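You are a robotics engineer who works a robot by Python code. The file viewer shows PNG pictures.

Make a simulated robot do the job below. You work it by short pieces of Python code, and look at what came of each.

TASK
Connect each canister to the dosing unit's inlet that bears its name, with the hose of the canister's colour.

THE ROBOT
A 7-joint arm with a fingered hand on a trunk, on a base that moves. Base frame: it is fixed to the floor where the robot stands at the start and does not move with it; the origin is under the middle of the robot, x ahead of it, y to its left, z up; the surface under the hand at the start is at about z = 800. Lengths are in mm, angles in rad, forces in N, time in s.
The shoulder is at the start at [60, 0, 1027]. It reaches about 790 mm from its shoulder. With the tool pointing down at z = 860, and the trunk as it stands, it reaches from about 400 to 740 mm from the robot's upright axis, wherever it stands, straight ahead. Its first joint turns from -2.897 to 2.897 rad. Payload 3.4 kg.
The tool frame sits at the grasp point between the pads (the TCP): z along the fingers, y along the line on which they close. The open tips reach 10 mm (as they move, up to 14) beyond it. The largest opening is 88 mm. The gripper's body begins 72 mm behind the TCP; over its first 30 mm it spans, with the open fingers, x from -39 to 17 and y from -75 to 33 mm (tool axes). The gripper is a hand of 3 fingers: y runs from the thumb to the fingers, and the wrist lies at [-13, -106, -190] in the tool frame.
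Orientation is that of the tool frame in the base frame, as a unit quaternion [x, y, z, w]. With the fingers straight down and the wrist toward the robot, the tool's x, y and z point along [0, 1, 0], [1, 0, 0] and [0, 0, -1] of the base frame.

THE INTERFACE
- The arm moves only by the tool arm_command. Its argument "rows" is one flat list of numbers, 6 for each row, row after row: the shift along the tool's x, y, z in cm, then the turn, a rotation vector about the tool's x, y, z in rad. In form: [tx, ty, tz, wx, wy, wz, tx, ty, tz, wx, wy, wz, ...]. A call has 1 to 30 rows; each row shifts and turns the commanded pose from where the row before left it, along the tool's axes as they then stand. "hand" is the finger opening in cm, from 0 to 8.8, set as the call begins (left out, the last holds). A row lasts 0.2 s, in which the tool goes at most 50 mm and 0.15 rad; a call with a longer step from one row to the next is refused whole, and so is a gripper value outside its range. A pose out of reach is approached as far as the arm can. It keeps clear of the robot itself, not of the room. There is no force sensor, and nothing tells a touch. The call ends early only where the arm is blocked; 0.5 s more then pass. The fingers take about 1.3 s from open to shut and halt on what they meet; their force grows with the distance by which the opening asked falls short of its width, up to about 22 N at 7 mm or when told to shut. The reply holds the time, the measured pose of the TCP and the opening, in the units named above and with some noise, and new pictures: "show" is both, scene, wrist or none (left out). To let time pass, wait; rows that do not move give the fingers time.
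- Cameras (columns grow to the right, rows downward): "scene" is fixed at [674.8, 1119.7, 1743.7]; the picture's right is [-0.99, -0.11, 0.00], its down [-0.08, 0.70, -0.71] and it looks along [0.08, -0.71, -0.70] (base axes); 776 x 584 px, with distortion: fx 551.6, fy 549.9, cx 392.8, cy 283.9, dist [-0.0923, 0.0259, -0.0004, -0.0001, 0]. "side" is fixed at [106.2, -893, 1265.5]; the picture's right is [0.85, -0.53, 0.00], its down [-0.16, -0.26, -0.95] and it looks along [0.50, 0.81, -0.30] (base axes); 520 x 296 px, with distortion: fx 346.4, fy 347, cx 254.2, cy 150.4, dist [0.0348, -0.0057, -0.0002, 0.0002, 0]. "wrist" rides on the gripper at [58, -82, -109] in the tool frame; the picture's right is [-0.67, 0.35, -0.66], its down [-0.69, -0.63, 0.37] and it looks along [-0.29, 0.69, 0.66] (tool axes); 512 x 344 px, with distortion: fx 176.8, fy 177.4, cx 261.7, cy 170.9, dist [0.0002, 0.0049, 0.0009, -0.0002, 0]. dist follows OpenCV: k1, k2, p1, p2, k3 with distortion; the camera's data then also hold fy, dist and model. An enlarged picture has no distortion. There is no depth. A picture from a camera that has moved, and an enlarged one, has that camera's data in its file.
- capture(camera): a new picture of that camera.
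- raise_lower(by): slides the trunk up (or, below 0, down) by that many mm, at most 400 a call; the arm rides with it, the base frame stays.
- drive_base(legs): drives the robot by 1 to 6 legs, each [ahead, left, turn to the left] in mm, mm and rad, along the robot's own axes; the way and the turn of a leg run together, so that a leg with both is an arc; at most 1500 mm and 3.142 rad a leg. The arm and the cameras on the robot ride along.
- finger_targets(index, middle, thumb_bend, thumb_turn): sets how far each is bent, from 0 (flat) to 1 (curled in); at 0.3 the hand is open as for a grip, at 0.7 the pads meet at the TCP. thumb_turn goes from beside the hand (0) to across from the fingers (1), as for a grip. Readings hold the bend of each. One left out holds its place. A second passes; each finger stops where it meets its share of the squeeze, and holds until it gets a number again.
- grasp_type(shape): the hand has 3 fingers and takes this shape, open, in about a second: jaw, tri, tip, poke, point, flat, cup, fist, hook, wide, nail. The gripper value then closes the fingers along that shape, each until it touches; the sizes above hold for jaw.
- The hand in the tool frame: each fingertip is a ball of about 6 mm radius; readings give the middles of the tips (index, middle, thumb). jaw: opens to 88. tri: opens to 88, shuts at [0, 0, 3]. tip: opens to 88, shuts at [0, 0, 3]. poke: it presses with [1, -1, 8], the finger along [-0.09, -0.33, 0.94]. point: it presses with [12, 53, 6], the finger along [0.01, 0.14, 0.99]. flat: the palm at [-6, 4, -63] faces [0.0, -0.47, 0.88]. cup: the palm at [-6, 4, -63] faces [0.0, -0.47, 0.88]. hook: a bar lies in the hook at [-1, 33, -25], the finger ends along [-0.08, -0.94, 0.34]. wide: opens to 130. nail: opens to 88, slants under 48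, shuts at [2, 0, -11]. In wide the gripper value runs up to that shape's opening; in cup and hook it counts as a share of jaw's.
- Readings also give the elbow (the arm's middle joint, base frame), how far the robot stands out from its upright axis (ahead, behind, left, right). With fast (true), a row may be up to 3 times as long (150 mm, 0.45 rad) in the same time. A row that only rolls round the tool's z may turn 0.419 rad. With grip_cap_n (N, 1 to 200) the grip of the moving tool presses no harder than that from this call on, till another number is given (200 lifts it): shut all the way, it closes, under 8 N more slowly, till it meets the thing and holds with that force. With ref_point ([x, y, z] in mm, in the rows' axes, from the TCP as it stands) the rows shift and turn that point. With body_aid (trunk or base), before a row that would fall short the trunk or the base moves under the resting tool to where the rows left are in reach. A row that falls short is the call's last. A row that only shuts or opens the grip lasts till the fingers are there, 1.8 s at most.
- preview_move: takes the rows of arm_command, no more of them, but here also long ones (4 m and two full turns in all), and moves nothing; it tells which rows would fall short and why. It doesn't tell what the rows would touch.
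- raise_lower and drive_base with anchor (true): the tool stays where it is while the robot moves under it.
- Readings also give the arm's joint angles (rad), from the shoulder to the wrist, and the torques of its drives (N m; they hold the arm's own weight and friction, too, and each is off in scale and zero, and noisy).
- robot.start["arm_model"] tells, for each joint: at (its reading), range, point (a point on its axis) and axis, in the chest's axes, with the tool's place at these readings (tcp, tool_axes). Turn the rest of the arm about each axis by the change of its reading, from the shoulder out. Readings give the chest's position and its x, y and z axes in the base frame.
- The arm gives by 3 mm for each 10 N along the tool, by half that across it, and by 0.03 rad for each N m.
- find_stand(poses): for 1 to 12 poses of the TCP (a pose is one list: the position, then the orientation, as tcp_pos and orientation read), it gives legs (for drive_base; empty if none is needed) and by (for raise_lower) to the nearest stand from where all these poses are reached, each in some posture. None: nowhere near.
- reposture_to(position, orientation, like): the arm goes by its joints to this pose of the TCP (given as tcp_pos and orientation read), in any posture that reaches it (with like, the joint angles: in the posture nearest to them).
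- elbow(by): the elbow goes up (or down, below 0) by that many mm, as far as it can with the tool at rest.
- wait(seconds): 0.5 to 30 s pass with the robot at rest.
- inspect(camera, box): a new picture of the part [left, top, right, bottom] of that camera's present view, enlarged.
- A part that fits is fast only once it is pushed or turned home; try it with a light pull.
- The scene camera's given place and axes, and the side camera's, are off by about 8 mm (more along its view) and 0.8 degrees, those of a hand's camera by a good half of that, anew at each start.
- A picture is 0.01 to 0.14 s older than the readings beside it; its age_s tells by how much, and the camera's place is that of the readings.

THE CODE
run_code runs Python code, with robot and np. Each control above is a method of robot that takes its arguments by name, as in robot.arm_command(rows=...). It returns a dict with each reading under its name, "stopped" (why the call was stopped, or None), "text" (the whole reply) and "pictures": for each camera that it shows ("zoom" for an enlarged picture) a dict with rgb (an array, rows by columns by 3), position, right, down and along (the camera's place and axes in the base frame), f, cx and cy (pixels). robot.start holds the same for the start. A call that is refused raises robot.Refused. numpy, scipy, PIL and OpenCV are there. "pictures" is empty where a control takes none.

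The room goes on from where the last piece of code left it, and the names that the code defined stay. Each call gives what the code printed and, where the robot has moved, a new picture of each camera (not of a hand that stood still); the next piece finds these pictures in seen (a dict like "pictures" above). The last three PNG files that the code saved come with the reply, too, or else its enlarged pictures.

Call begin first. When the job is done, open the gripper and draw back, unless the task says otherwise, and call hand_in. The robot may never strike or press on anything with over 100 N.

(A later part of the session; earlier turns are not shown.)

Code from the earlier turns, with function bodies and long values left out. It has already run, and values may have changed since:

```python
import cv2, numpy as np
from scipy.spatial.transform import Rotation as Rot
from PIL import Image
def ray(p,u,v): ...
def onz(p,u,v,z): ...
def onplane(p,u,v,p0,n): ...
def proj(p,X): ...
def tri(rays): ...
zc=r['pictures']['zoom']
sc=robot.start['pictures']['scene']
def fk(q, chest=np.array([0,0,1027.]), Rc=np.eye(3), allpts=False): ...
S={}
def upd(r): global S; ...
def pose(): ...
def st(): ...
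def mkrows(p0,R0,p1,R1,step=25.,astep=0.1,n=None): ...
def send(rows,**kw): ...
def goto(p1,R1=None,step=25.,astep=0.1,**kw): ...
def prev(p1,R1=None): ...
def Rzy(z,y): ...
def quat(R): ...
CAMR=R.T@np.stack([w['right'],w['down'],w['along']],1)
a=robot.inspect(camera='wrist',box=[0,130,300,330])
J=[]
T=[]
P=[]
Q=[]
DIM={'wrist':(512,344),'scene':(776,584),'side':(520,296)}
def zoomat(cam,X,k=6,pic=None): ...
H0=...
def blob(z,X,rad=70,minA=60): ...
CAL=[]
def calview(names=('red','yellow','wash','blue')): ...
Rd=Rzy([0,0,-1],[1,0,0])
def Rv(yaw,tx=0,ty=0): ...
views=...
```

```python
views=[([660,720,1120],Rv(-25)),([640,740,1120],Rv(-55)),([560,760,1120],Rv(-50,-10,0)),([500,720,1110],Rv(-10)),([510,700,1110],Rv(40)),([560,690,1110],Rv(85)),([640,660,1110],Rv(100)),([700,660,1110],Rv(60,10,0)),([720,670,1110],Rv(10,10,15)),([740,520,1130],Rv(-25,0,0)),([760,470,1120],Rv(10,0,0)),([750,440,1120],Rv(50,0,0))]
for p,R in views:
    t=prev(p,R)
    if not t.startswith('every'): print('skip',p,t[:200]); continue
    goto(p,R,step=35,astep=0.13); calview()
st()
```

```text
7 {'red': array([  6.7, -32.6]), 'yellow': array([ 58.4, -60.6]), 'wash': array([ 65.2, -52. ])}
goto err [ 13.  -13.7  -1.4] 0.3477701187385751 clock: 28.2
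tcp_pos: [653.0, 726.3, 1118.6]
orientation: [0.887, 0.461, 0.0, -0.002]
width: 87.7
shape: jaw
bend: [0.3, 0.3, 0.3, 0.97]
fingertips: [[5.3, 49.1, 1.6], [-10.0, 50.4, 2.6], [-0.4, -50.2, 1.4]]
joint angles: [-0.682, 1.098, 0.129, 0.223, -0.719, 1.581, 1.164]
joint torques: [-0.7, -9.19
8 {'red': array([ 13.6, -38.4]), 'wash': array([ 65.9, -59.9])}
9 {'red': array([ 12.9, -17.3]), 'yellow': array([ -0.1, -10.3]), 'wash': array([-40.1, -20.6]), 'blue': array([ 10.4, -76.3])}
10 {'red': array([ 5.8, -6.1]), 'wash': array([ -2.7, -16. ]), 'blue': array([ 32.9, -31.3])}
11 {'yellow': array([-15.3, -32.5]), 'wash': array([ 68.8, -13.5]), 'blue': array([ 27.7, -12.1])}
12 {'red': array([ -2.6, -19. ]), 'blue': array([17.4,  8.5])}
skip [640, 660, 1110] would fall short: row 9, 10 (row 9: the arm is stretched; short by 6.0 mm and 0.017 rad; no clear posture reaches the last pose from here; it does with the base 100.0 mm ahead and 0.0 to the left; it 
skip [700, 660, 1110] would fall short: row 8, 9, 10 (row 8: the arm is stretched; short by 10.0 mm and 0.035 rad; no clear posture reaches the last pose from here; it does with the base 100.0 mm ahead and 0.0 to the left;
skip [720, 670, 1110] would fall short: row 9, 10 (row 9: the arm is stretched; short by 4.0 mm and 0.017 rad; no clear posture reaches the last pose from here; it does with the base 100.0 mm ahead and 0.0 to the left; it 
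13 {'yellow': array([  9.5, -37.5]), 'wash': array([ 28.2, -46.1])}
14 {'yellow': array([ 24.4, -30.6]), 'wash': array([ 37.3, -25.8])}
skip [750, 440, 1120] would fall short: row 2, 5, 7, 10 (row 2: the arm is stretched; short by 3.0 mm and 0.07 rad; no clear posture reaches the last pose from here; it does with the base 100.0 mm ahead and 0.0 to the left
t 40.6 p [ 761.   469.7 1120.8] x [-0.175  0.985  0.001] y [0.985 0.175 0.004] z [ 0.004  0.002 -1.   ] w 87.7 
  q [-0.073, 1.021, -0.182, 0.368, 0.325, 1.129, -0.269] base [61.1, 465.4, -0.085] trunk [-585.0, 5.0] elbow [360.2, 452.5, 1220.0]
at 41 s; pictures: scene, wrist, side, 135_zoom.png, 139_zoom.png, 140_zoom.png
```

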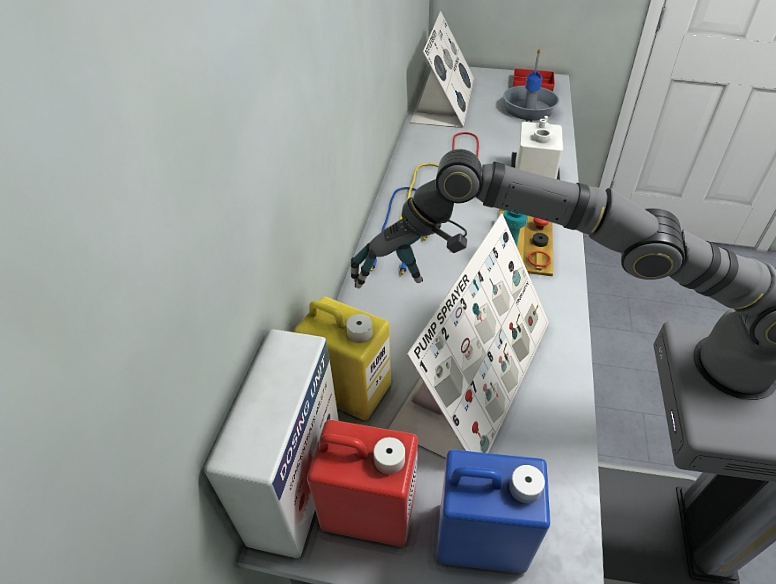

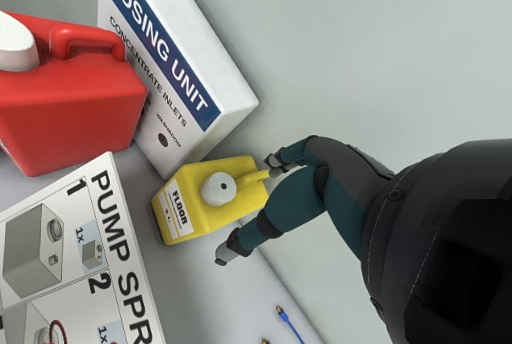

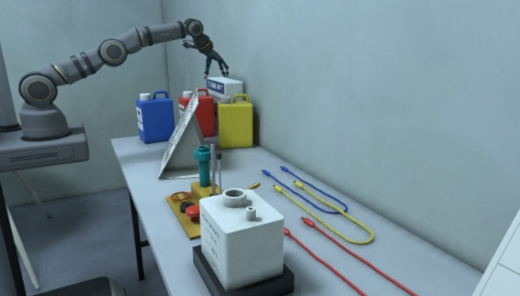

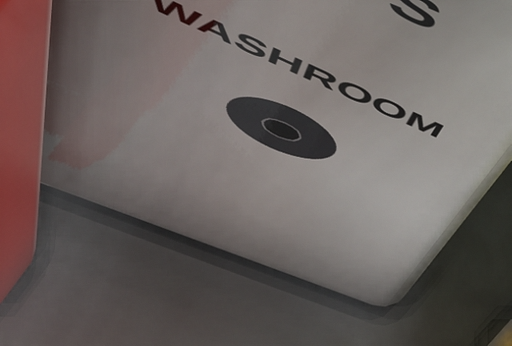

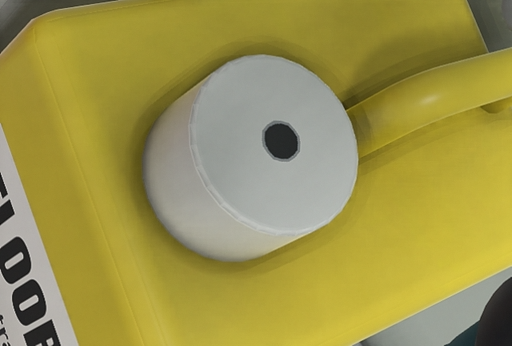

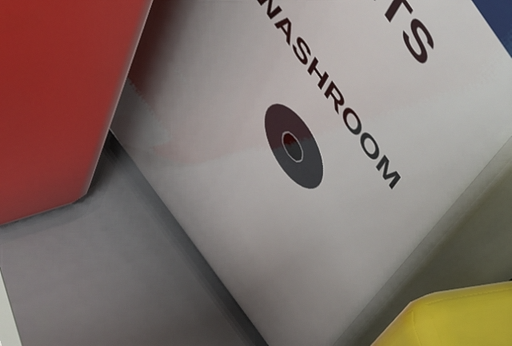

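```python
def camR(p): return np.stack([p['right'],p['down'],p['along']],1)
for rec in CAL:
    p=np.array(rec['S']['tcp_pos']);R=Rot.from_quat(rec['S']['orientation']).as_matrix();w=rec['pic']
    pf,Rf=fk(rec['S']['joint angles'],np.array(rec['S']['chest position']),np.array(rec['S']['chest axes']).T)
    print(R.T@(w['position']-p), Rot.from_matrix(CAMR.T@R.T@camR(w)).as_rotvec()*1000, '| fk', Rf.T@(w['position']-pf), Rot.from_matrix(CAMR.T@Rf.T@camR(w)).as_rotvec()*1000)
from scipy.optimize import least_squares
names=['red','yellow','wash','blue']
def fix(z,c,d=None):
    R=camR(z); q=dict(z); 
    pos=z['position']+R@c[:3]; R=R@Rot.from_rotvec(c[3:6]).as_matrix()
    if d is not None: pos=pos+d[:3]; R=Rot.from_rotvec(d[3:]).as_matrix()@R
    q['position']=pos;q['right'],q['down'],q['along']=R.T; return q
def pj(z,X):
    c=camR(z).T@(X-z['position']); return np.array([z['f']*c[0]/c[2]+z['cx'],z['f']*c[1]/c[2]+z['cy']])
OBS=[(i,n,z,e) for i,rec in enumerate(CAL) for n,(z,e) in rec['obs'].items()]
def res(x,OBS):
    c=x[:6];X=x[6:18].reshape(4,3);out=[]
    for i,n,z,e in OBS: out+=list(pj(fix(z,c),X[names.index(n)])-np.array(e[0]))
    return np.array(out+list(c[:3]/4)+list(c[3:]/0.008))
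x0=np.r_[np.zeros(6),np.concatenate([H0[n] for n in names])]
s=least_squares(res,x0,args=(OBS,),loss='cauchy',f_scale=3,x_scale=np.r_[1,1,1,.003,.003,.003,np.ones(12)])
print(s.x[:6],s.x[6:].reshape(4,3))
for (i,n,z,e),rr in zip(OBS,s.fun[:-6].reshape(-1,2)): print(i,n,rr,np.round(e[1]))
```

```text
[  55.669  -80.847 -106.8  ] [-0.862 -0.733 -0.19 ] | fk [  57.077  -82.613 -108.451] [0.189 0.357 0.518]
[  56.03   -82.857 -107.145] [-0.371 -1.622  1.107] | fk [  57.966  -84.472 -108.621] [-1.489 -0.414  0.24 ]
[  58.432  -82.655 -107.837] [ 2.186  0.113 -0.446] | fk [  59.993  -84.43  -108.642] [ 0.345 -0.581  0.   ]
[  57.274  -82.622 -109.869] [-3.512 -0.247 -1.864] | fk [  57.509  -83.832 -109.757] [-1.419 -0.746 -2.368]
[  56.133  -83.205 -108.151] [-5.542  0.333  0.419] | fk [  57.357  -84.121 -109.387] [-3.261  0.47   0.332]
[  58.154  -83.004 -108.641] [0.39  0.391 0.611] | fk [  58.251  -83.993 -110.203] [-1.363 -0.01  -1.13 ]
[  58.429  -81.627 -107.796] [-2.055 -1.567 -0.518] | fk [  58.496  -83.388 -109.409] [ 0.003 -1.133  1.173]
[  58.289  -83.132 -107.587] [ 1.601 -0.952  0.239] | fk [  57.181  -85.57  -108.014] [ 2.112 -0.638  0.73 ]
[  56.749  -81.515 -108.607] [ 0.388 -1.28   2.403] | fk [  57.297  -82.097 -107.626] [0.679 0.699 1.818]
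[  57.157  -82.868 -106.629] [-0.805  4.227 -1.327] | fk [  56.394  -83.108 -108.223] [0.307 0.956 0.549]
[  57.26   -81.871 -107.6  ] [-2.941 -2.871  0.936] | fk [  55.96   -83.004 -107.348] [-1.599  0.663 -0.426]
[  57.531  -81.886 -107.766] [-0.702 -1.799  1.45 ] | fk [  57.043  -83.693 -108.442] [-1.491 -1.575  2.855]
[  58.15   -83.329 -107.362] [-0.01  -1.403 -0.016] | fk [  58.801  -83.876 -107.289] [-0.561 -1.418 -0.634]
[  57.275  -81.321 -107.593] [-0.22  -2.709 -0.19 ] | fk [  57.443  -82.137 -107.584] [ 0.208 -1.581 -0.337]
[  58.428  -83.729 -109.305] [-0.855 -3.544 -0.531] | fk [  59.826  -82.961 -108.907] [ 0.216 -1.925 -1.993]
[  5.077   0.881 -14.021  -0.001  -0.005  -0.006] [[ 730.14   728.334 1026.382]
 [ 812.085  486.715 1026.576]
 [ 852.946  619.445  909.459]
 [ 532.256  753.081 1026.342]]
0 yellow [-0.61  -0.159] [21. 27.]
0 wash [-1.168 -0.187] [39. 82.]
1 red [ 2.878 -2.914] [27. 38.]
1 wash [ 1.994 -2.359] [38. 66.]
2 red [3.128 2.157] [23. 29.]
2 yellow [ 1.356 -0.019] [20. 37.]
2 wash [ 67.731 -60.482] [ 8. 14.]
3 red [-3.514 -2.541] [16. 24.]
3 wash [-55.085 -52.845] [12. 22.]
3 blue [-1.642 -1.799] [24. 40.]
4 red [-3.858 -4.852] [13. 25.]
4 yellow [-5.632 -6.337] [15. 31.]
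5 red [0.33  2.215] [18. 32.]
5 yellow [-2.38   0.782] [ 9. 23.]
5 wash [-0.082  0.031] [15. 19.]
6 red [0.217 5.681] [27. 33.]
6 wash [1.035 2.877] [11. 18.]
7 red [ 5.695 -0.826] [29. 36.]
7 yellow [-66.316  40.418] [31. 43.]
7 wash [-70.52   23.124] [11. 18.]
8 red [-2.886  5.696] [29. 36.]
8 wash [-72.773  33.261] [10. 18.]
9 red [-0.186 -0.542] [18. 34.]
9 yellow [-0.849 -0.153] [ 5. 17.]
9 wash [35.363  0.57 ] [18. 34.]
9 blue [-0.686 -1.808] [39. 48.]
10 red [-0.212 -0.252] [12. 25.]
10 wash [-0.378 -0.719] [41. 48.]
10 blue [-0.386  0.342] [37. 42.]
11 yellow [0.96  2.561] [ 7. 26.]
11 wash [-71.353 -11.664] [13. 17.]
11 blue [-0.467  4.813] [30. 37.]
12 red [ 0.065 -0.327] [18. 33.]
12 blue [ 1.875 -0.01 ] [29. 37.]
13 yellow [0.085 1.061] [25. 32.]
13 wash [-0.556  0.66 ] [ 43. 115.]
14 yellow [ 1.756 -0.571] [30. 36.]
14 wash [3.832 0.621] [40. 90.]
at 41 s; pictures: none, as the robot has not moved
```

```python
rr=np.linalg.norm(s.fun[:-6].reshape(-1,2),axis=1)
OBS=[o for o,r_ in zip(OBS,rr) if r_<15]
nv=len(CAL)
def res2(x,OBS,sp=0.5,sr=0.001):
    c=x[:6];X=x[6:18].reshape(4,3);D=x[18:].reshape(-1,6);out=[]
    for i,n,z,e in OBS: out+=list((pj(fix(z,c,D[i]),X[names.index(n)])-np.array(e[0]))/0.6)
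    return np.r_[out,c[:3]/np.array([5,5,10]),c[3:]/0.008,(D[:,:3]/sp).ravel(),(D[:,3:]/sr).ravel()]
x0=np.r_[s.x,np.zeros(6*nv)]
s2=least_squares(res2,x0,args=(OBS,),x_scale=np.r_[1,1,1,.003,.003,.003,np.ones(12),np.tile([1,1,1,.003,.003,.003],nv)])
cov=np.linalg.inv(s2.jac.T@s2.jac)
print(s2.cost*2,2*len(OBS)-18); print(s2.x[:3],s2.x[3:6]*1000,np.sqrt(np.diag(cov))[:6]); print(s2.x[6:18].reshape(4,3),np.sqrt(np.diag(cov))[6:18])
print('tool-frame offset',CAMR@s2.x[:3])
CW=s2.x[:6].copy()
def toolpt(t):
    p,R=pose(); return p+R@np.array(t,float)
def draw(z,pts,fn=None,col=(0,255,0),rad=None,img=None):
    im=z['rgb'].copy() if img is None else img
    for X in pts:
        u,v=proj(z,X)[0]; r_=3
        if rad: r_=rad*z['f']/((np.array(X)-z['position'])@z['along'])
        cv2.circle(im,(int(u*16),int(v*16)),int(r_*16),col,1,cv2.LINE_AA,4)
    if fn: Image.fromarray(im).save(fn)
    return im
tips=[toolpt(t) for t in S['fingertips']]
ims=[]
for X in (tips[0],tips[2]):
    z=zoomat('wrist',X)
    im=draw(z,tips,rad=6,col=(255,0,0)); im=draw(fix(z,CW),tips,rad=6,img=im); ims.append(im)
Image.fromarray(np.hstack(ims)).save('a.png')
```

```text
59.61777556367408 44
[  4.411   1.423 -12.893] [-1.186 -4.563 -4.307] [0.94  0.658 0.88  0.001 0.001 0.001]
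[[ 730.687  728.125 1025.184]
 [ 812.212  486.078 1025.405]
 [ 853.301  618.923  907.964]
 [ 532.577  753.187 1025.237]] [0.307 0.328 1.264 0.516 0.442 1.267 0.565 0.456 1.311 0.347 0.357 1.296]
tool-frame offset [ -0.258  -8.326 -10.88 ]
at 41 s; pictures: a.png
```

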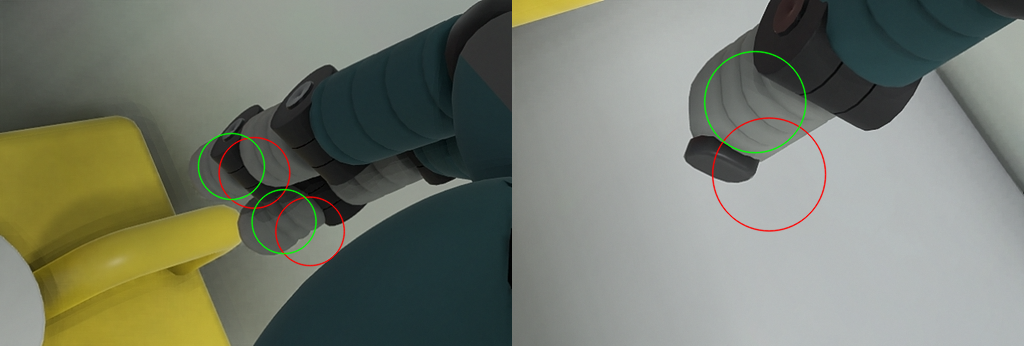

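```python
HX=dict(zip(names,s2.x[6:18].reshape(4,3)))
goto([600,520,1180],Rv(10)); 
print(prev([400,680,1100],Rv(15)))
goto([450,640,1180],Rv(15)); goto([400,680,1100],Rv(15)); st()
zb_=zoomat('wrist',[495,755,920],k=3)
SOBS=[]
for n in names:
    z=zoomat('scene',H0[n]); e=blob(z,H0[n],rad=40); print(n,e,proj(z,H0[n]))
    if e and n!='wash': SOBS.append((HX[n],z,np.array(e[0])))
Image.fromarray(zb_['rgb']).save('a.png'); Image.fromarray(z['rgb']).save('b.png')
zw=zoomat('scene',H0['wash']); Image.fromarray(zw['rgb']).save('c.png')
```

```text
every row is in reach
fingertips at the last pose, as now bent (base frame): [[447.0, 696.0, 1098.0], [451.0, 683.0, 1097.0], [352.0, 666.0, 1100.0]]
t 47.3 p [ 399.8  679.6 1098.5] x [-0.261  0.965  0.001] y [0.965 0.261 0.002] z [ 0.001  0.002 -1.   ] w 87.7 
  q [-0.541, -0.325, 0.264, 2.257, -0.328, 0.639, 0.679] base [61.1, 465.4, -0.085] trunk [-585.0, 5.0] elbow [70.4, 445.0, 1370.0]
red ((397.6728820800781, 296.16546630859375), (30.923460006713867, 34.919673919677734), 89.7437515258789) [[388.295 290.306]]
yellow ((398.1699523925781, 299.0848693847656), (20.175739288330078, 28.144474029541016), 86.6712417602539) [[388.615 291.305]]
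wash None [[392.138 288.49 ]]
blue ((393.0033874511719, 285.91912841796875), (29.33158302307129, 35.8635139465332), 121.75086212158203) [[383.386 287.39 ]]
at 47 s; pictures: scene, wrist, side, a.png, b.png, c.png
```

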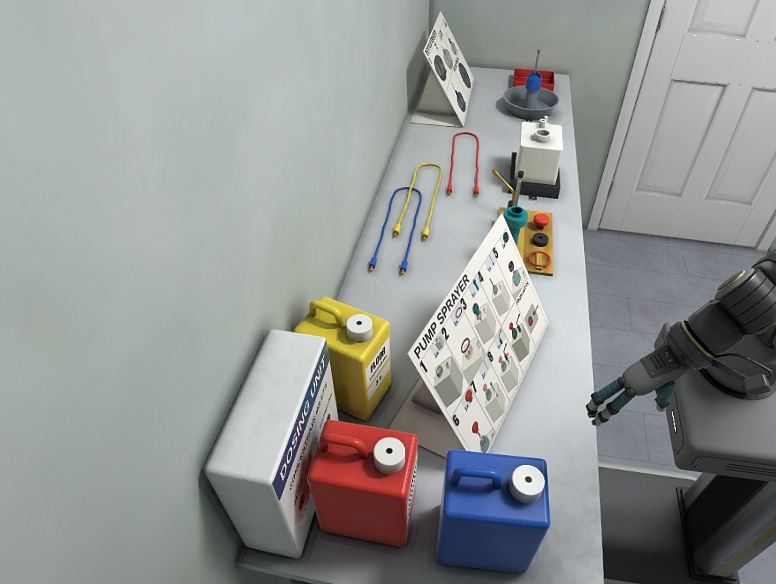

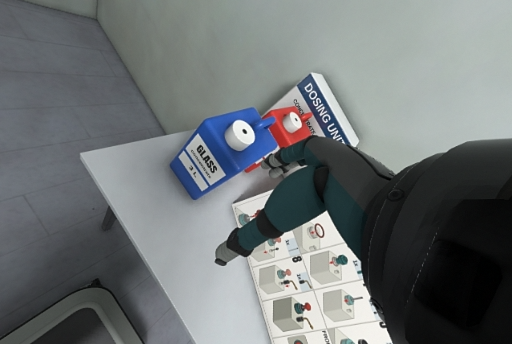

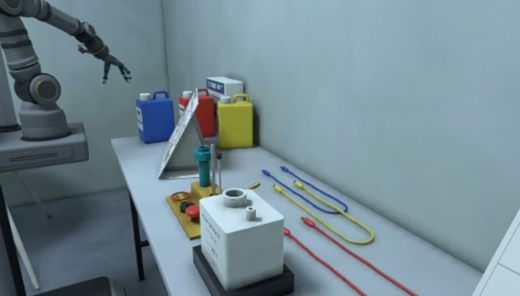

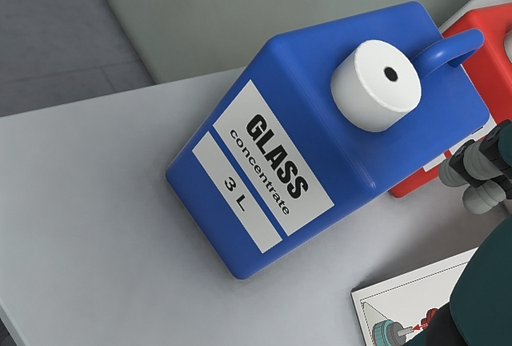

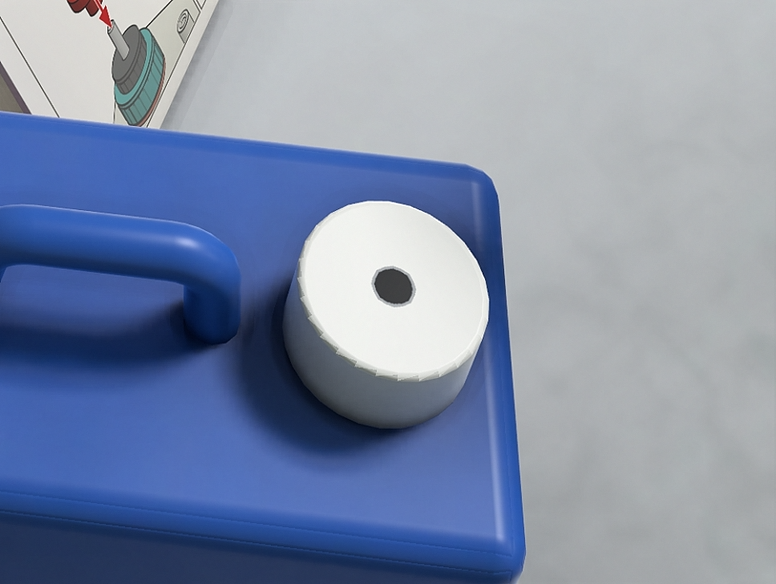

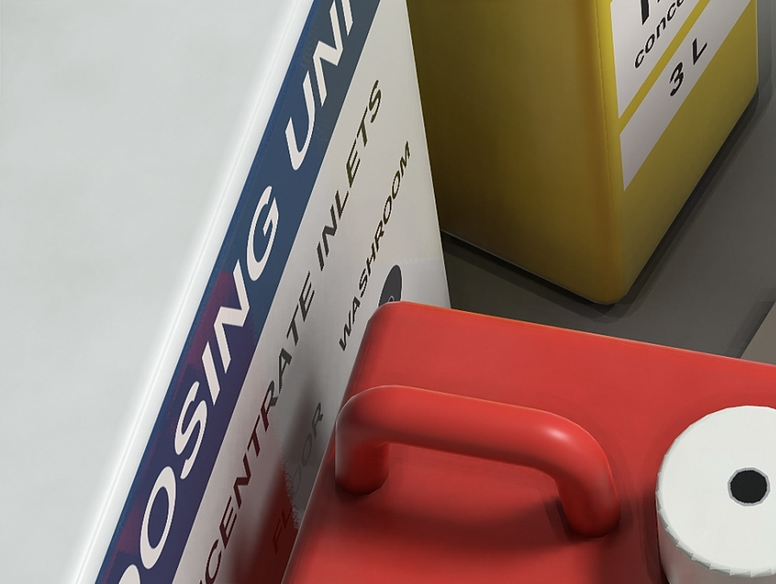

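```python
def fitcam(OB):
    def f(c):
        out=[]
        for X,z,uv in OB:
            q=fix(z,c); d=(X-q['position'])@q['along']
            out+=list((proj(q,X)[0]-uv)*d/z['f']/0.6)
        return np.r_[out,c[:3]/np.array([5,5,12]),c[3:]/0.01]
    s=least_squares(f,np.zeros(6),x_scale=[1,1,1,.001,.001,.001]); print(s.x[:3],s.x[3:]*1000,s.fun*0.6); return s.x
CS=fitcam(SOBS+[(HX['wash'],zw,np.array([388,305.]))])
F=lambda z: fix(z,CS)
Wf=lambda z: fix(z,CW)
W2=Wf(CAL[-1]['pic'])
print('red bottom', onz(F(zc),277,472,800), onz(F(zc),438,503,800))
print('table corner', onz(Wf(seen['wrist']),80,153,800))
print('handle feet',onz(F(zw),361,470,1000),onz(F(zw),590,515,1000))
zr=zoomat('scene',[770,725,1010],k=4.5)
zs2=zoomat('side',[600,750,1000],k=6)
Image.fromarray(zr['rgb']).save('a.png'); Image.fromarray(zs2['rgb']).save('b.png')
Image.fromarray(cv2.resize(CAL[-1]['pic']['rgb'][:172,:256],None,fx=4,fy=4,interpolation=cv2.INTER_CUBIC)).save('c.png')
```

```text
[-2.025 -3.985 -7.427] [ 1.686 -7.179  2.271] [ 0.221 -0.225  0.335 -0.852 -0.414 -0.019 -0.172  1.038 -0.243 -0.478 -0.371  0.101 -0.431  0.136]
red bottom [847.123 771.267 800.   ] [698.31  782.163 800.   ]
table corner [380.299 888.811 800.   ]
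handle feet [ 831.52   720.799 1000.   ] [ 771.451  726.805 1000.   ]
at 47 s; pictures: a.png, b.png, c.png
```

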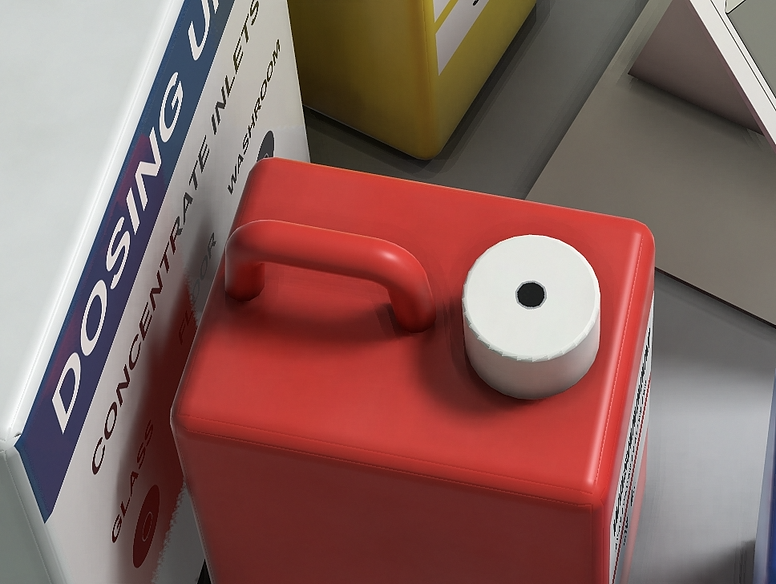

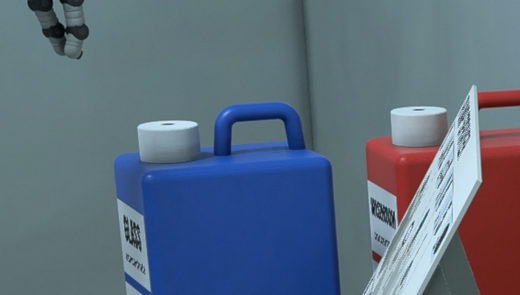

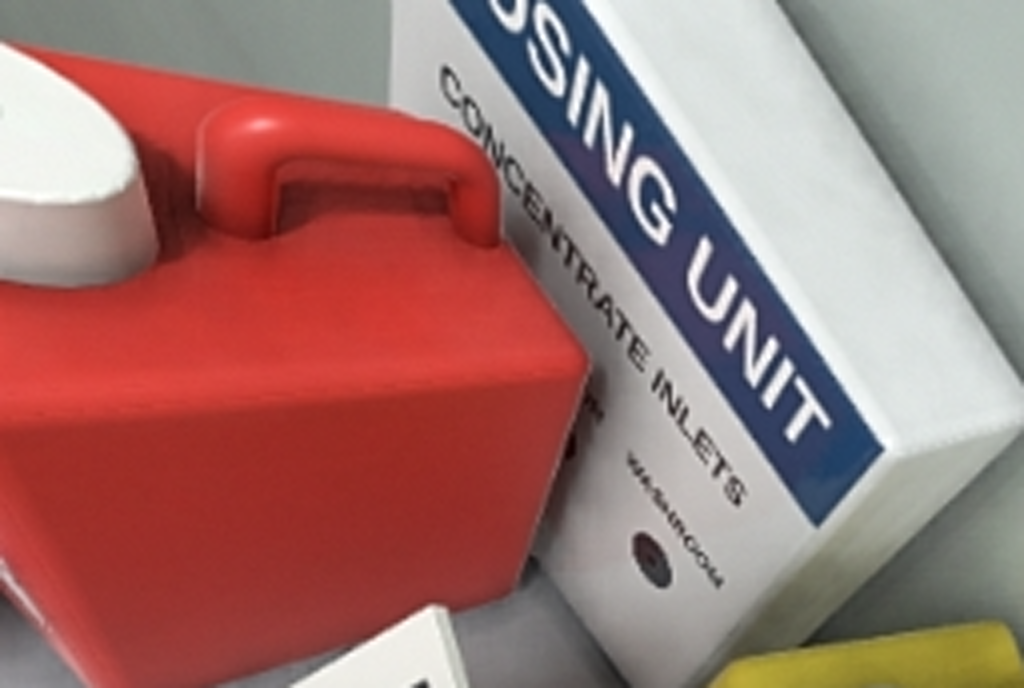

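```python
Fz=F(zr)
cR=np.array([771.5,724.8]); 
def rz(a): return Rot.from_euler('z',a,degrees=True).as_matrix()
def can_boxes(hole,ang):
    R=rz(ang); c=np.array([hole[0],hole[1],0])+R@np.array([41,0,0])
    return [(c+[0,0,900],R,np.array([75,50,100.])),(c+R@np.array([-41,0,1012.5]),R,np.array([24,24,12.5])),(c+R@np.array([30,0,1019]),R,np.array([37,7,19.]))]
def signboxes():
    a=onz(F(sc),548,321,800); b=onz(F(sc),487,455,800); u=(b-a)/np.linalg.norm(b-a); n=np.cross(u,[0,0,1])
    return a,b,u,n
print(signboxes())
print('sign top L',tri([ray(F(zc),440,137),ray(W2,110,152)]), 'sign rear', onz(F(zc),405,276,800))
print('unit', [onz(F(zc),*a,1070) for a in [(188,388),(288,108),(60,360),(186,92)]], onz(F(zc),237,527,800))
print('unit corner', tri([ray(F(zc),288,108),ray(W2,222,112)]))
print('red top', [onz(F(zc),*a,1000) for a in [(255,368),(442,402),(458,288),(290,260)]])
print('blue top', [onz(F(zc),*a,1000) for a in [(507,440),(709,466),(700,337),(517,317)]])
print('yel top', [onz(F(zc),*a,1000) for a in [(228,92),(356,150),(407,78),(285,31)]])
print('table edge', onz(F(sc),603,580,800), onz(F(sc),570,76,800), 'back', onz(F(sc),238,563,800), onz(F(sc),410,120,800))
HS=[((-8,25,-72),22),((-10,0,-88),28),((-12,-28,-104),32),((-13,-52,-124),42),((-13,-78,-154),42),((-13,-106,-190),48),((0,-35,-62),20),((62,-93,-119),24),((40,-78,-122),18),((52,-120,-150),18)]
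def handsph(p,R): return [(p+R@np.array(c,float),r) for c,r in HS]
p,R=pose()
z1=F(zoomat('scene',p+R@np.array([0,-50,-100]),k=2.2)); im=z1['rgb'].copy()
for c,r_ in handsph(p,R): draw(z1,[c],rad=r_,img=im)
Image.fromarray(im).save('a.png')
z2=zoomat('side',p+R@np.array([0,-50,-100]),k=3); im=z2['rgb'].copy()
for c,r_ in handsph(p,R): draw(z2,[c],rad=r_,img=im)
Image.fromarray(cv2.resize(im,None,fx=2,fy=2)).save('b.png')
```

```text
(array([419.149, 238.85 , 800.   ]), array([562.847, 596.094, 800.   ]), array([0.373, 0.928, 0.   ]), array([ 0.928, -0.373,  0.   ]))
sign top L (array([ 718.449,  577.046, 1062.334]), [0.26607845793333734, 0.2660784579332079]) sign rear [754.343 558.262 800.   ]
unit [array([ 872.063,  821.637, 1070.   ]), array([ 853.157,  565.156, 1070.   ]), array([ 968.148,  811.398, 1070.   ]), array([ 946.896,  556.577, 1070.   ])] [872.433 821.552 800.   ]
unit corner (array([ 851.845,  568.873, 1074.226]), [0.27177633818288277, 0.2717763381829813])
red top [array([ 844.583,  769.391, 1000.   ]), array([ 697.562,  780.609, 1000.   ]), array([ 693.188,  683.199, 1000.   ]), array([ 836.411,  672.125, 1000.   ])]
blue top [array([ 647.33 ,  803.989, 1000.   ]), array([ 501.377,  806.896, 1000.   ]), array([ 498.864,  705.83 , 1000.   ]), array([ 643.799,  704.117, 1000.   ])]
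yel top [array([ 933.737,  494.131, 1000.   ]), array([ 798.501,  551.064, 1000.   ]), array([ 761.784,  457.504, 1000.   ]), array([ 895.004,  406.186, 1000.   ])]
table edge [373.825 806.21  800.   ] [  196.245 -1158.233   800.   ] back [972.95  842.333 800.   ] [ 824.084 -694.642  800.   ]
at 47 s; pictures: a.png, b.png
```

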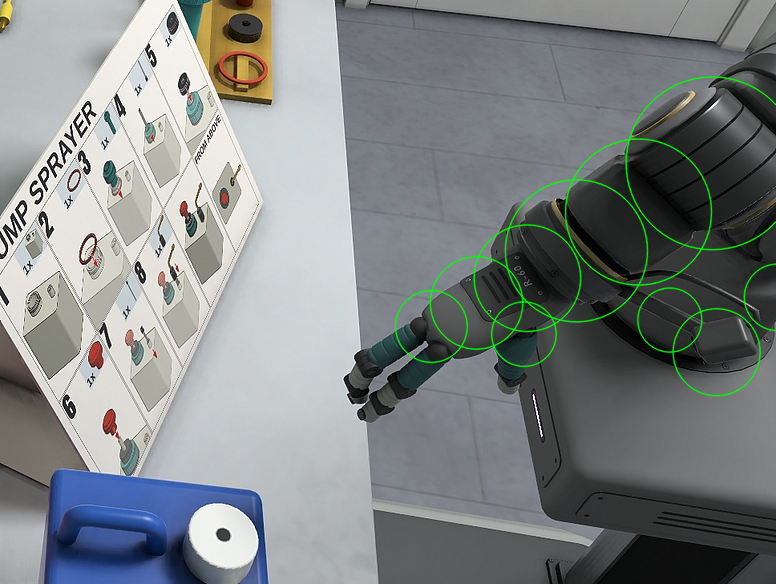

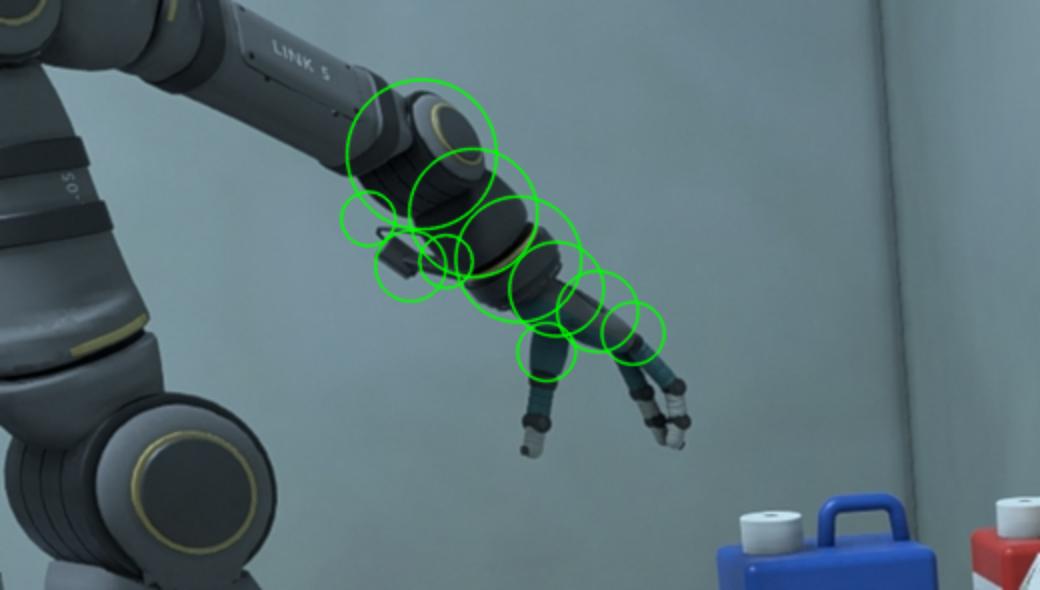

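```python
def Rxy(x,y):
    x=np.array(x,float);x/=np.linalg.norm(x);y=np.array(y,float);y=y-x*(y@x);y/=np.linalg.norm(y)
    return np.stack([x,y,np.cross(x,y)],1)
pt=np.array([560,720,1250.]); Rt=Rxy(sc['position']-pt,[1,0,0])
goto([450,680,1220]); print(prev(pt,Rt)); goto(pt,Rt); st()
def grip(w,n=1,**kw):
    r=upd(robot.arm_command(rows=[0.]*6*n,hand=w/10,**kw)); return r
def prof(label):
    p,R=pose(); z=F(zoomat('scene',p+R@np.array([0,0,-35]),k=5)); im=z['rgb'].copy()
    draw(z,[p+R@np.array(t) for t in S['fingertips']],rad=6,img=im)
    draw(z,[p+R@np.array([0,0,-k]) for k in (0,10,20,30,40)],col=(255,0,0),img=im)
    cv2.putText(im,label,(10,30),0,1,(255,255,0),2)
    print(label,S['width'],S['fingertips'],S['bend']); return im
ims=[]
grip(16); ims.append(prof('jaw16')); wj=robot.capture(camera='wrist')['pictures']['wrist']; wjz=zoomat('wrist',pose()[0],k=3)
grip(0); ims.append(prof('jaw0'))
upd(robot.grasp_type(shape='nail')); grip(14); ims.append(prof('nail14'))
grip(0); ims.append(prof('nail0'))
Image.fromarray(np.vstack([np.hstack(ims[:2]),np.hstack(ims[2:])])).save('a.png')
ims=[]
upd(robot.grasp_type(shape='hook')); ims.append(prof('hook'))
grip(0); ims.append(prof('hook0'))
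upd(robot.grasp_type(shape='tri')); grip(16); ims.append(prof('tri16'))
upd(robot.grasp_type(shape='tip')); grip(16); ims.append(prof('tip16'))
Image.fromarray(np.vstack([np.hstack(ims[:2]),np.hstack(ims[2:])])).save('b.png')
Image.fromarray(wjz['rgb']).save('c.png')
```

```text
every row is in reach
fingertips at the last pose, as now bent (base frame): [[609.0, 719.0, 1248.0], [607.0, 711.0, 1237.0], [510.0, 726.0, 1258.0]]
t 51.5 p [ 559.1  720.3 1251.2] x [0.175 0.62  0.765] y [ 0.985 -0.107 -0.139] z [-0.004  0.777 -0.629] w 87.7 
  q [-0.443, 0.024, -0.035, 1.641, 0.583, 0.661, 0.494] base [61.1, 465.4, -0.085] trunk [-585.0, 5.0] elbow [159.8, 474.6, 1371.2]
jaw16 16.8 [[4.8, 11.8, 2.9], [-9.0, 12.6, 3.7], [-0.2, -13.0, 2.6]] [0.65, 0.63, 0.62, 1.0]
jaw0 0.3 [[5.0, 0.9, 3.3], [-9.3, 0.0, 3.0], [-1.3, -2.9, 2.2]] [0.71, 0.72, 0.7, 1.0]
nail14 14.2 [[2.1, 11.6, -11.0], [-7.5, -3.0, -38.5], [2.5, -13.9, -12.5]] [0.73, 0.93, 0.5, 1.0]
nail0 0.1 [[2.6, 2.3, -11.0], [-6.9, -2.7, -42.8], [1.6, -5.2, -12.5]] [0.76, 0.95, 0.55, 1.0]
hook 40.1 [[7.0, 30.2, -13.2], [-8.4, 33.3, -6.4], [40.7, 42.1, -36.2]] [0.56, 0.48, 0.76, 0.15]
hook0 0.0 [[5.8, 2.9, -48.3], [-8.3, 3.6, -46.7], [34.2, 43.8, -37.8]] [0.99, 0.99, 0.81, 0.13]
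tri16 14.2 [[7.5, 14.2, 3.1], [-8.0, 14.2, 3.8], [0.1, -15.3, 3.2]] [0.63, 0.62, 0.63, 1.0]
tip16 13.0 [[0.1, 13.2, 3.3], [-6.6, -3.5, -39.9], [-0.4, -13.3, 2.1]] [0.63, 0.93, 0.64, 1.0]
at 69 s; pictures: scene, wrist, side, a.png, b.png, c.png
```

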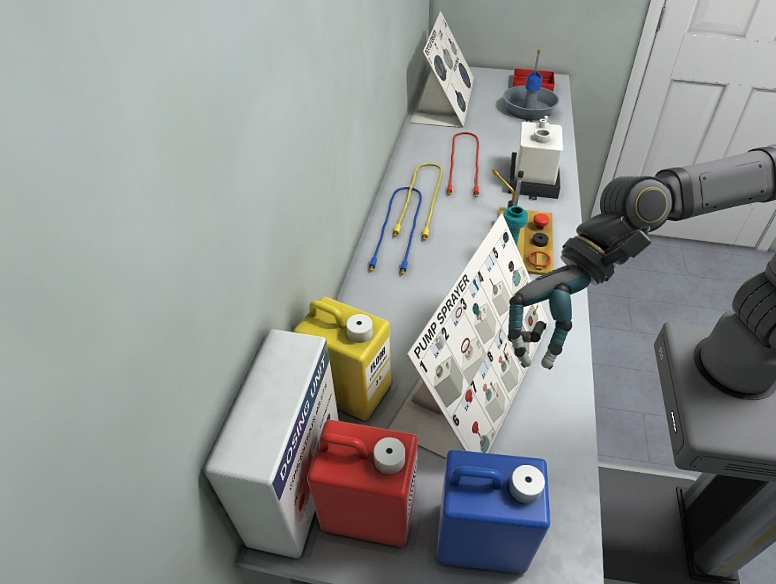

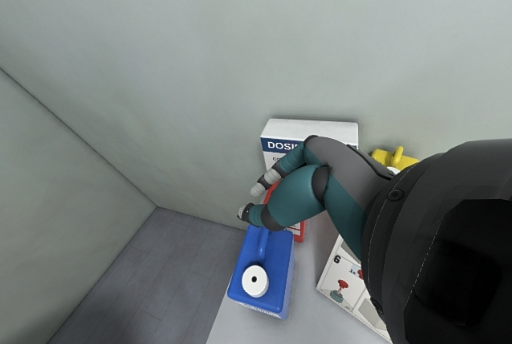

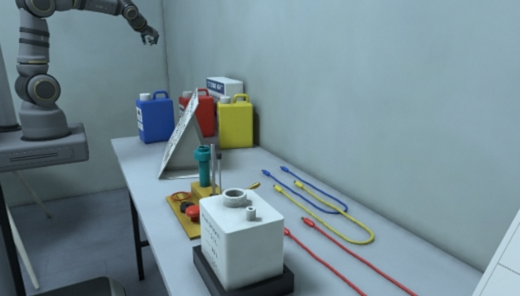

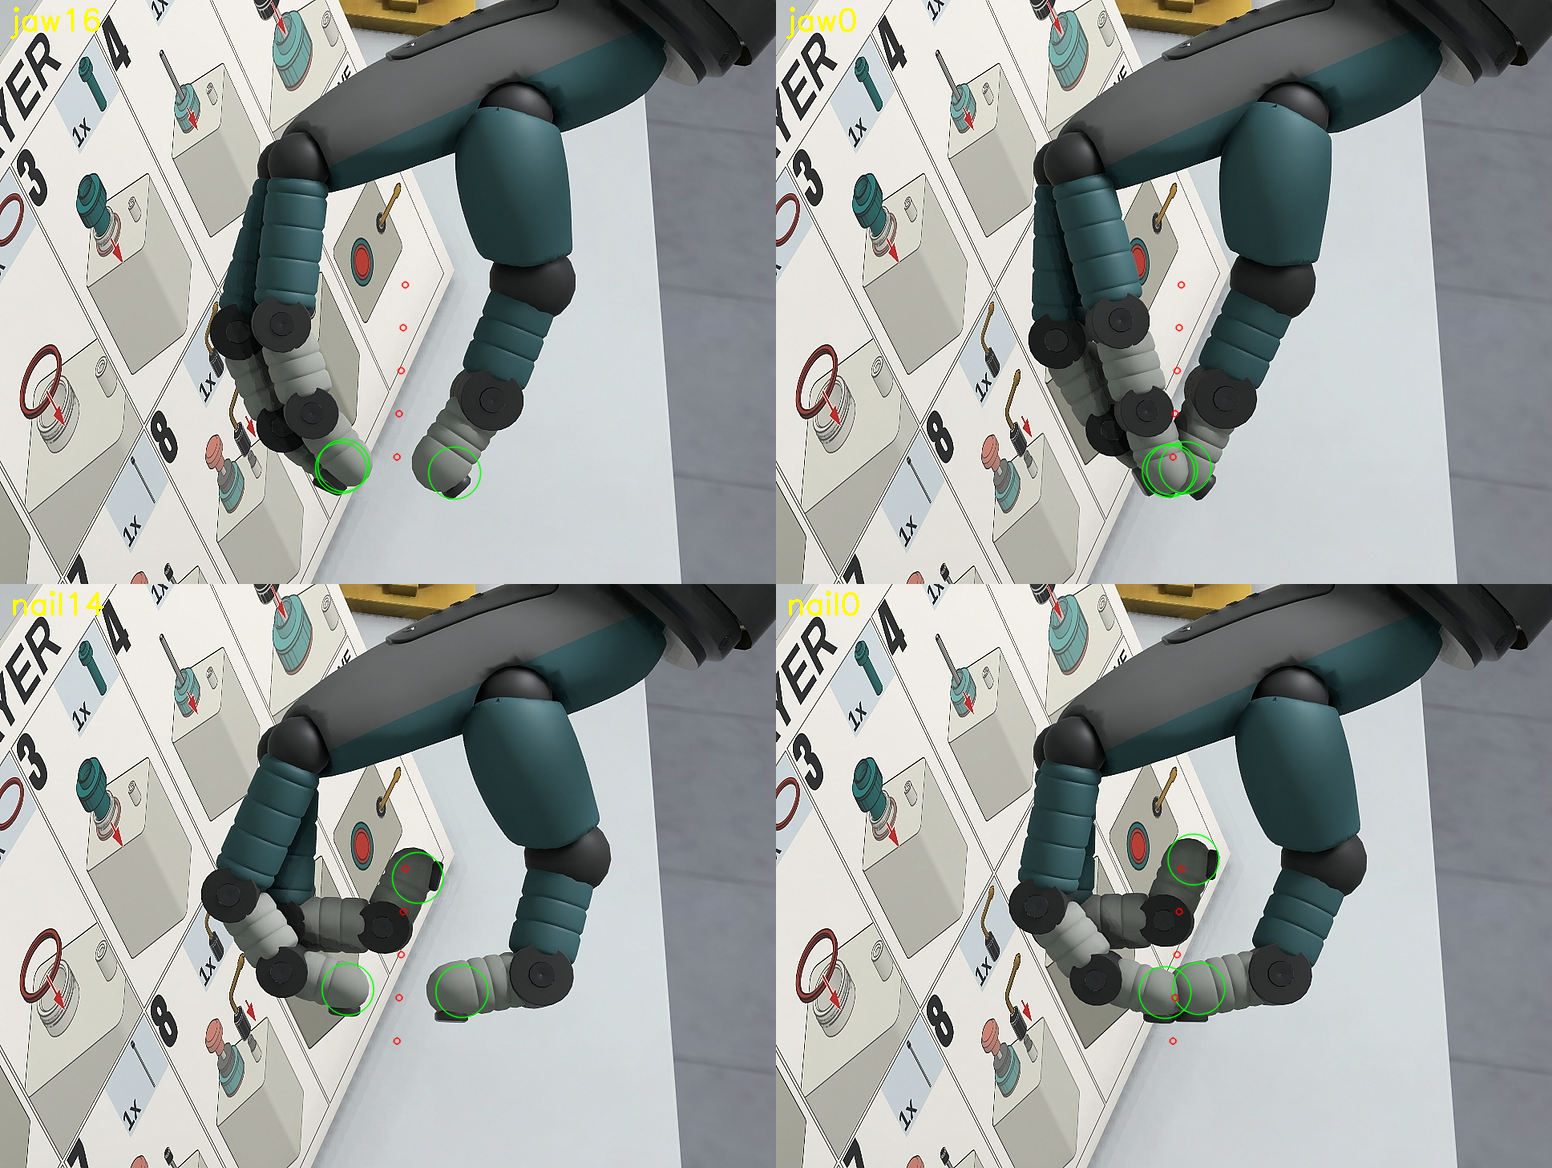

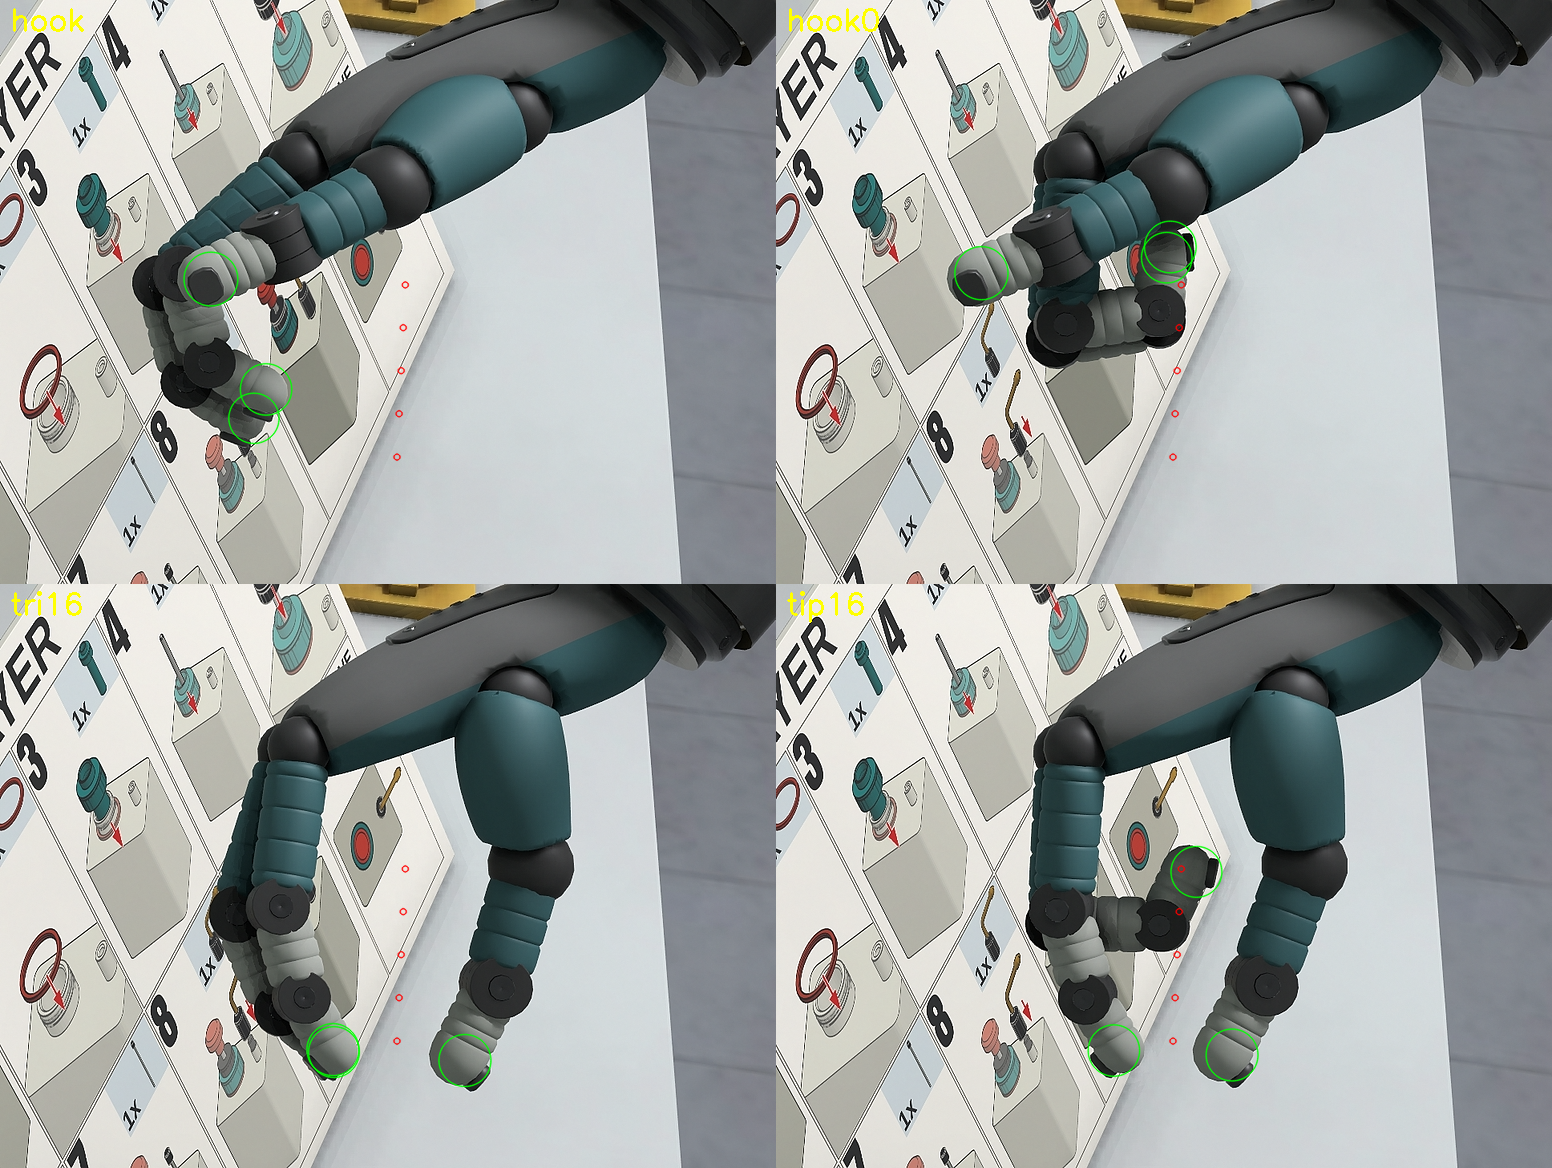

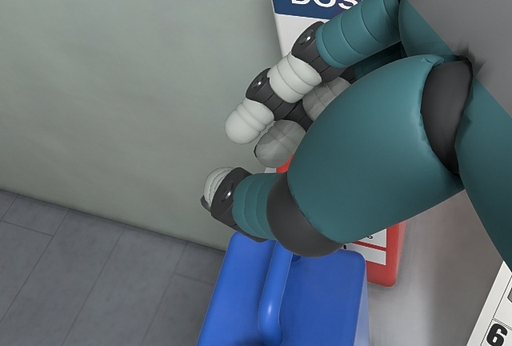

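```python
upd(robot.grasp_type(shape='jaw')); grip(50)
goto([450,640,1220],Rv(0)); st()
wq=Wf(robot.capture(camera='wrist')['pictures']['wrist'])
BOX={}
def setcan(n,hole,ang):
    for k,b in zip(('','_cap','_handle'),can_boxes(hole,ang)): BOX[n+k]=b
setcan('red',HX['red'],-4.5); setcan('blue',HX['blue'],-1.2); setcan('yellow',HX['yellow'],-22)
RU=rz(-4.4); BOX['unit']=(np.array([862,695,937])+RU@[50,0,0],RU,np.array([50,130,137.]))
RB=rz(-5.2)
BOX['table']=(np.array([380,889,780])+RB@[305,-1030,0],RB,np.array([305,1030,20.]))
BOX['wall']=(np.array([975,842,1200])+RB@[100,-600,0],RB,np.array([100,2000,1200.]))
a_,b_,u_,n_=signboxes(); top=np.array([718.4,577,1062.3]); bl=top-u_*((top-b_)@u_); 
def slab(p0,p1,u,L,th=3):
    v=p1-p0; l=np.linalg.norm(v); v/=l
    return ((p0+p1)/2-u*L/2,np.stack([v,u,np.cross(v,u)],1),np.array([l/2,L/2,th]))
b2=b_+u_*((top-b_)@u_); print('sign corner',b2)
BOX['sign']=slab(b2,top,u_,440)
BOX['signback']=slab(np.array([754,558,800.]),b2+(top-b2)*0.75,u_,380)
BOX['tray']=(np.array([420,-10,880.]),RB,np.array([90,150,80.]))
BOX['tank']=(np.array([400,-300,900.]),RB,np.array([90,110,100.]))
def sdbox(X,b):
    c,R,h=b; q=np.abs((np.atleast_2d(X)-c)@R)-h
    return np.linalg.norm(np.maximum(q,0),axis=1)+np.minimum(q.max(1),0)
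def boxedges(b):
    c,R,h=b; P=[c+R@(h*np.array([i,j,k])) for i in(-1,1) for j in(-1,1) for k in(-1,1)]
    return [(P[i],P[j]) for i in range(8) for j in range(i) if bin(i^j).count('1')==1]
def drawboxes(z,names=None,im=None):
    im=z['rgb'].copy() if im is None else im
    for n,b in BOX.items():
        if n in('wall',) or (names and n not in names): continue
        for p0,p1 in boxedges(b):
            X=np.linspace(p0,p1,20); X=X[(X-z['position'])@z['along']>0.45*np.linalg.norm(X-z['position'],axis=1)]
            if len(X)>1: cv2.polylines(im,[np.int32(proj(z,X)*16)],False,(0,255,0),1,cv2.LINE_AA,4)
    return im
zz=F(robot.inspect(camera='scene',box=[180,120,620,584])['pictures']['zoom'])
Image.fromarray(drawboxes(zz)).save('a.png')
Image.fromarray(cv2.resize(drawboxes(wq),None,fx=2,fy=2)).save('b.png')
```

```text
t 73.6 p [ 449.7  640.8 1220.4] x [ 0.006  1.    -0.001] y [ 1.    -0.006  0.007] z [ 0.007 -0.001 -1.   ] w 50.9 
  q [-0.475, -0.255, 0.195, 1.812, -0.351, 1.052, 0.695] base [61.1, 465.4, -0.085] trunk [-585.0, 5.0] elbow [86.1, 454.4, 1370.8]
sign corner [577.899 633.515 800.   ]
at 74 s; pictures: scene, wrist, side, a.png, b.png
```

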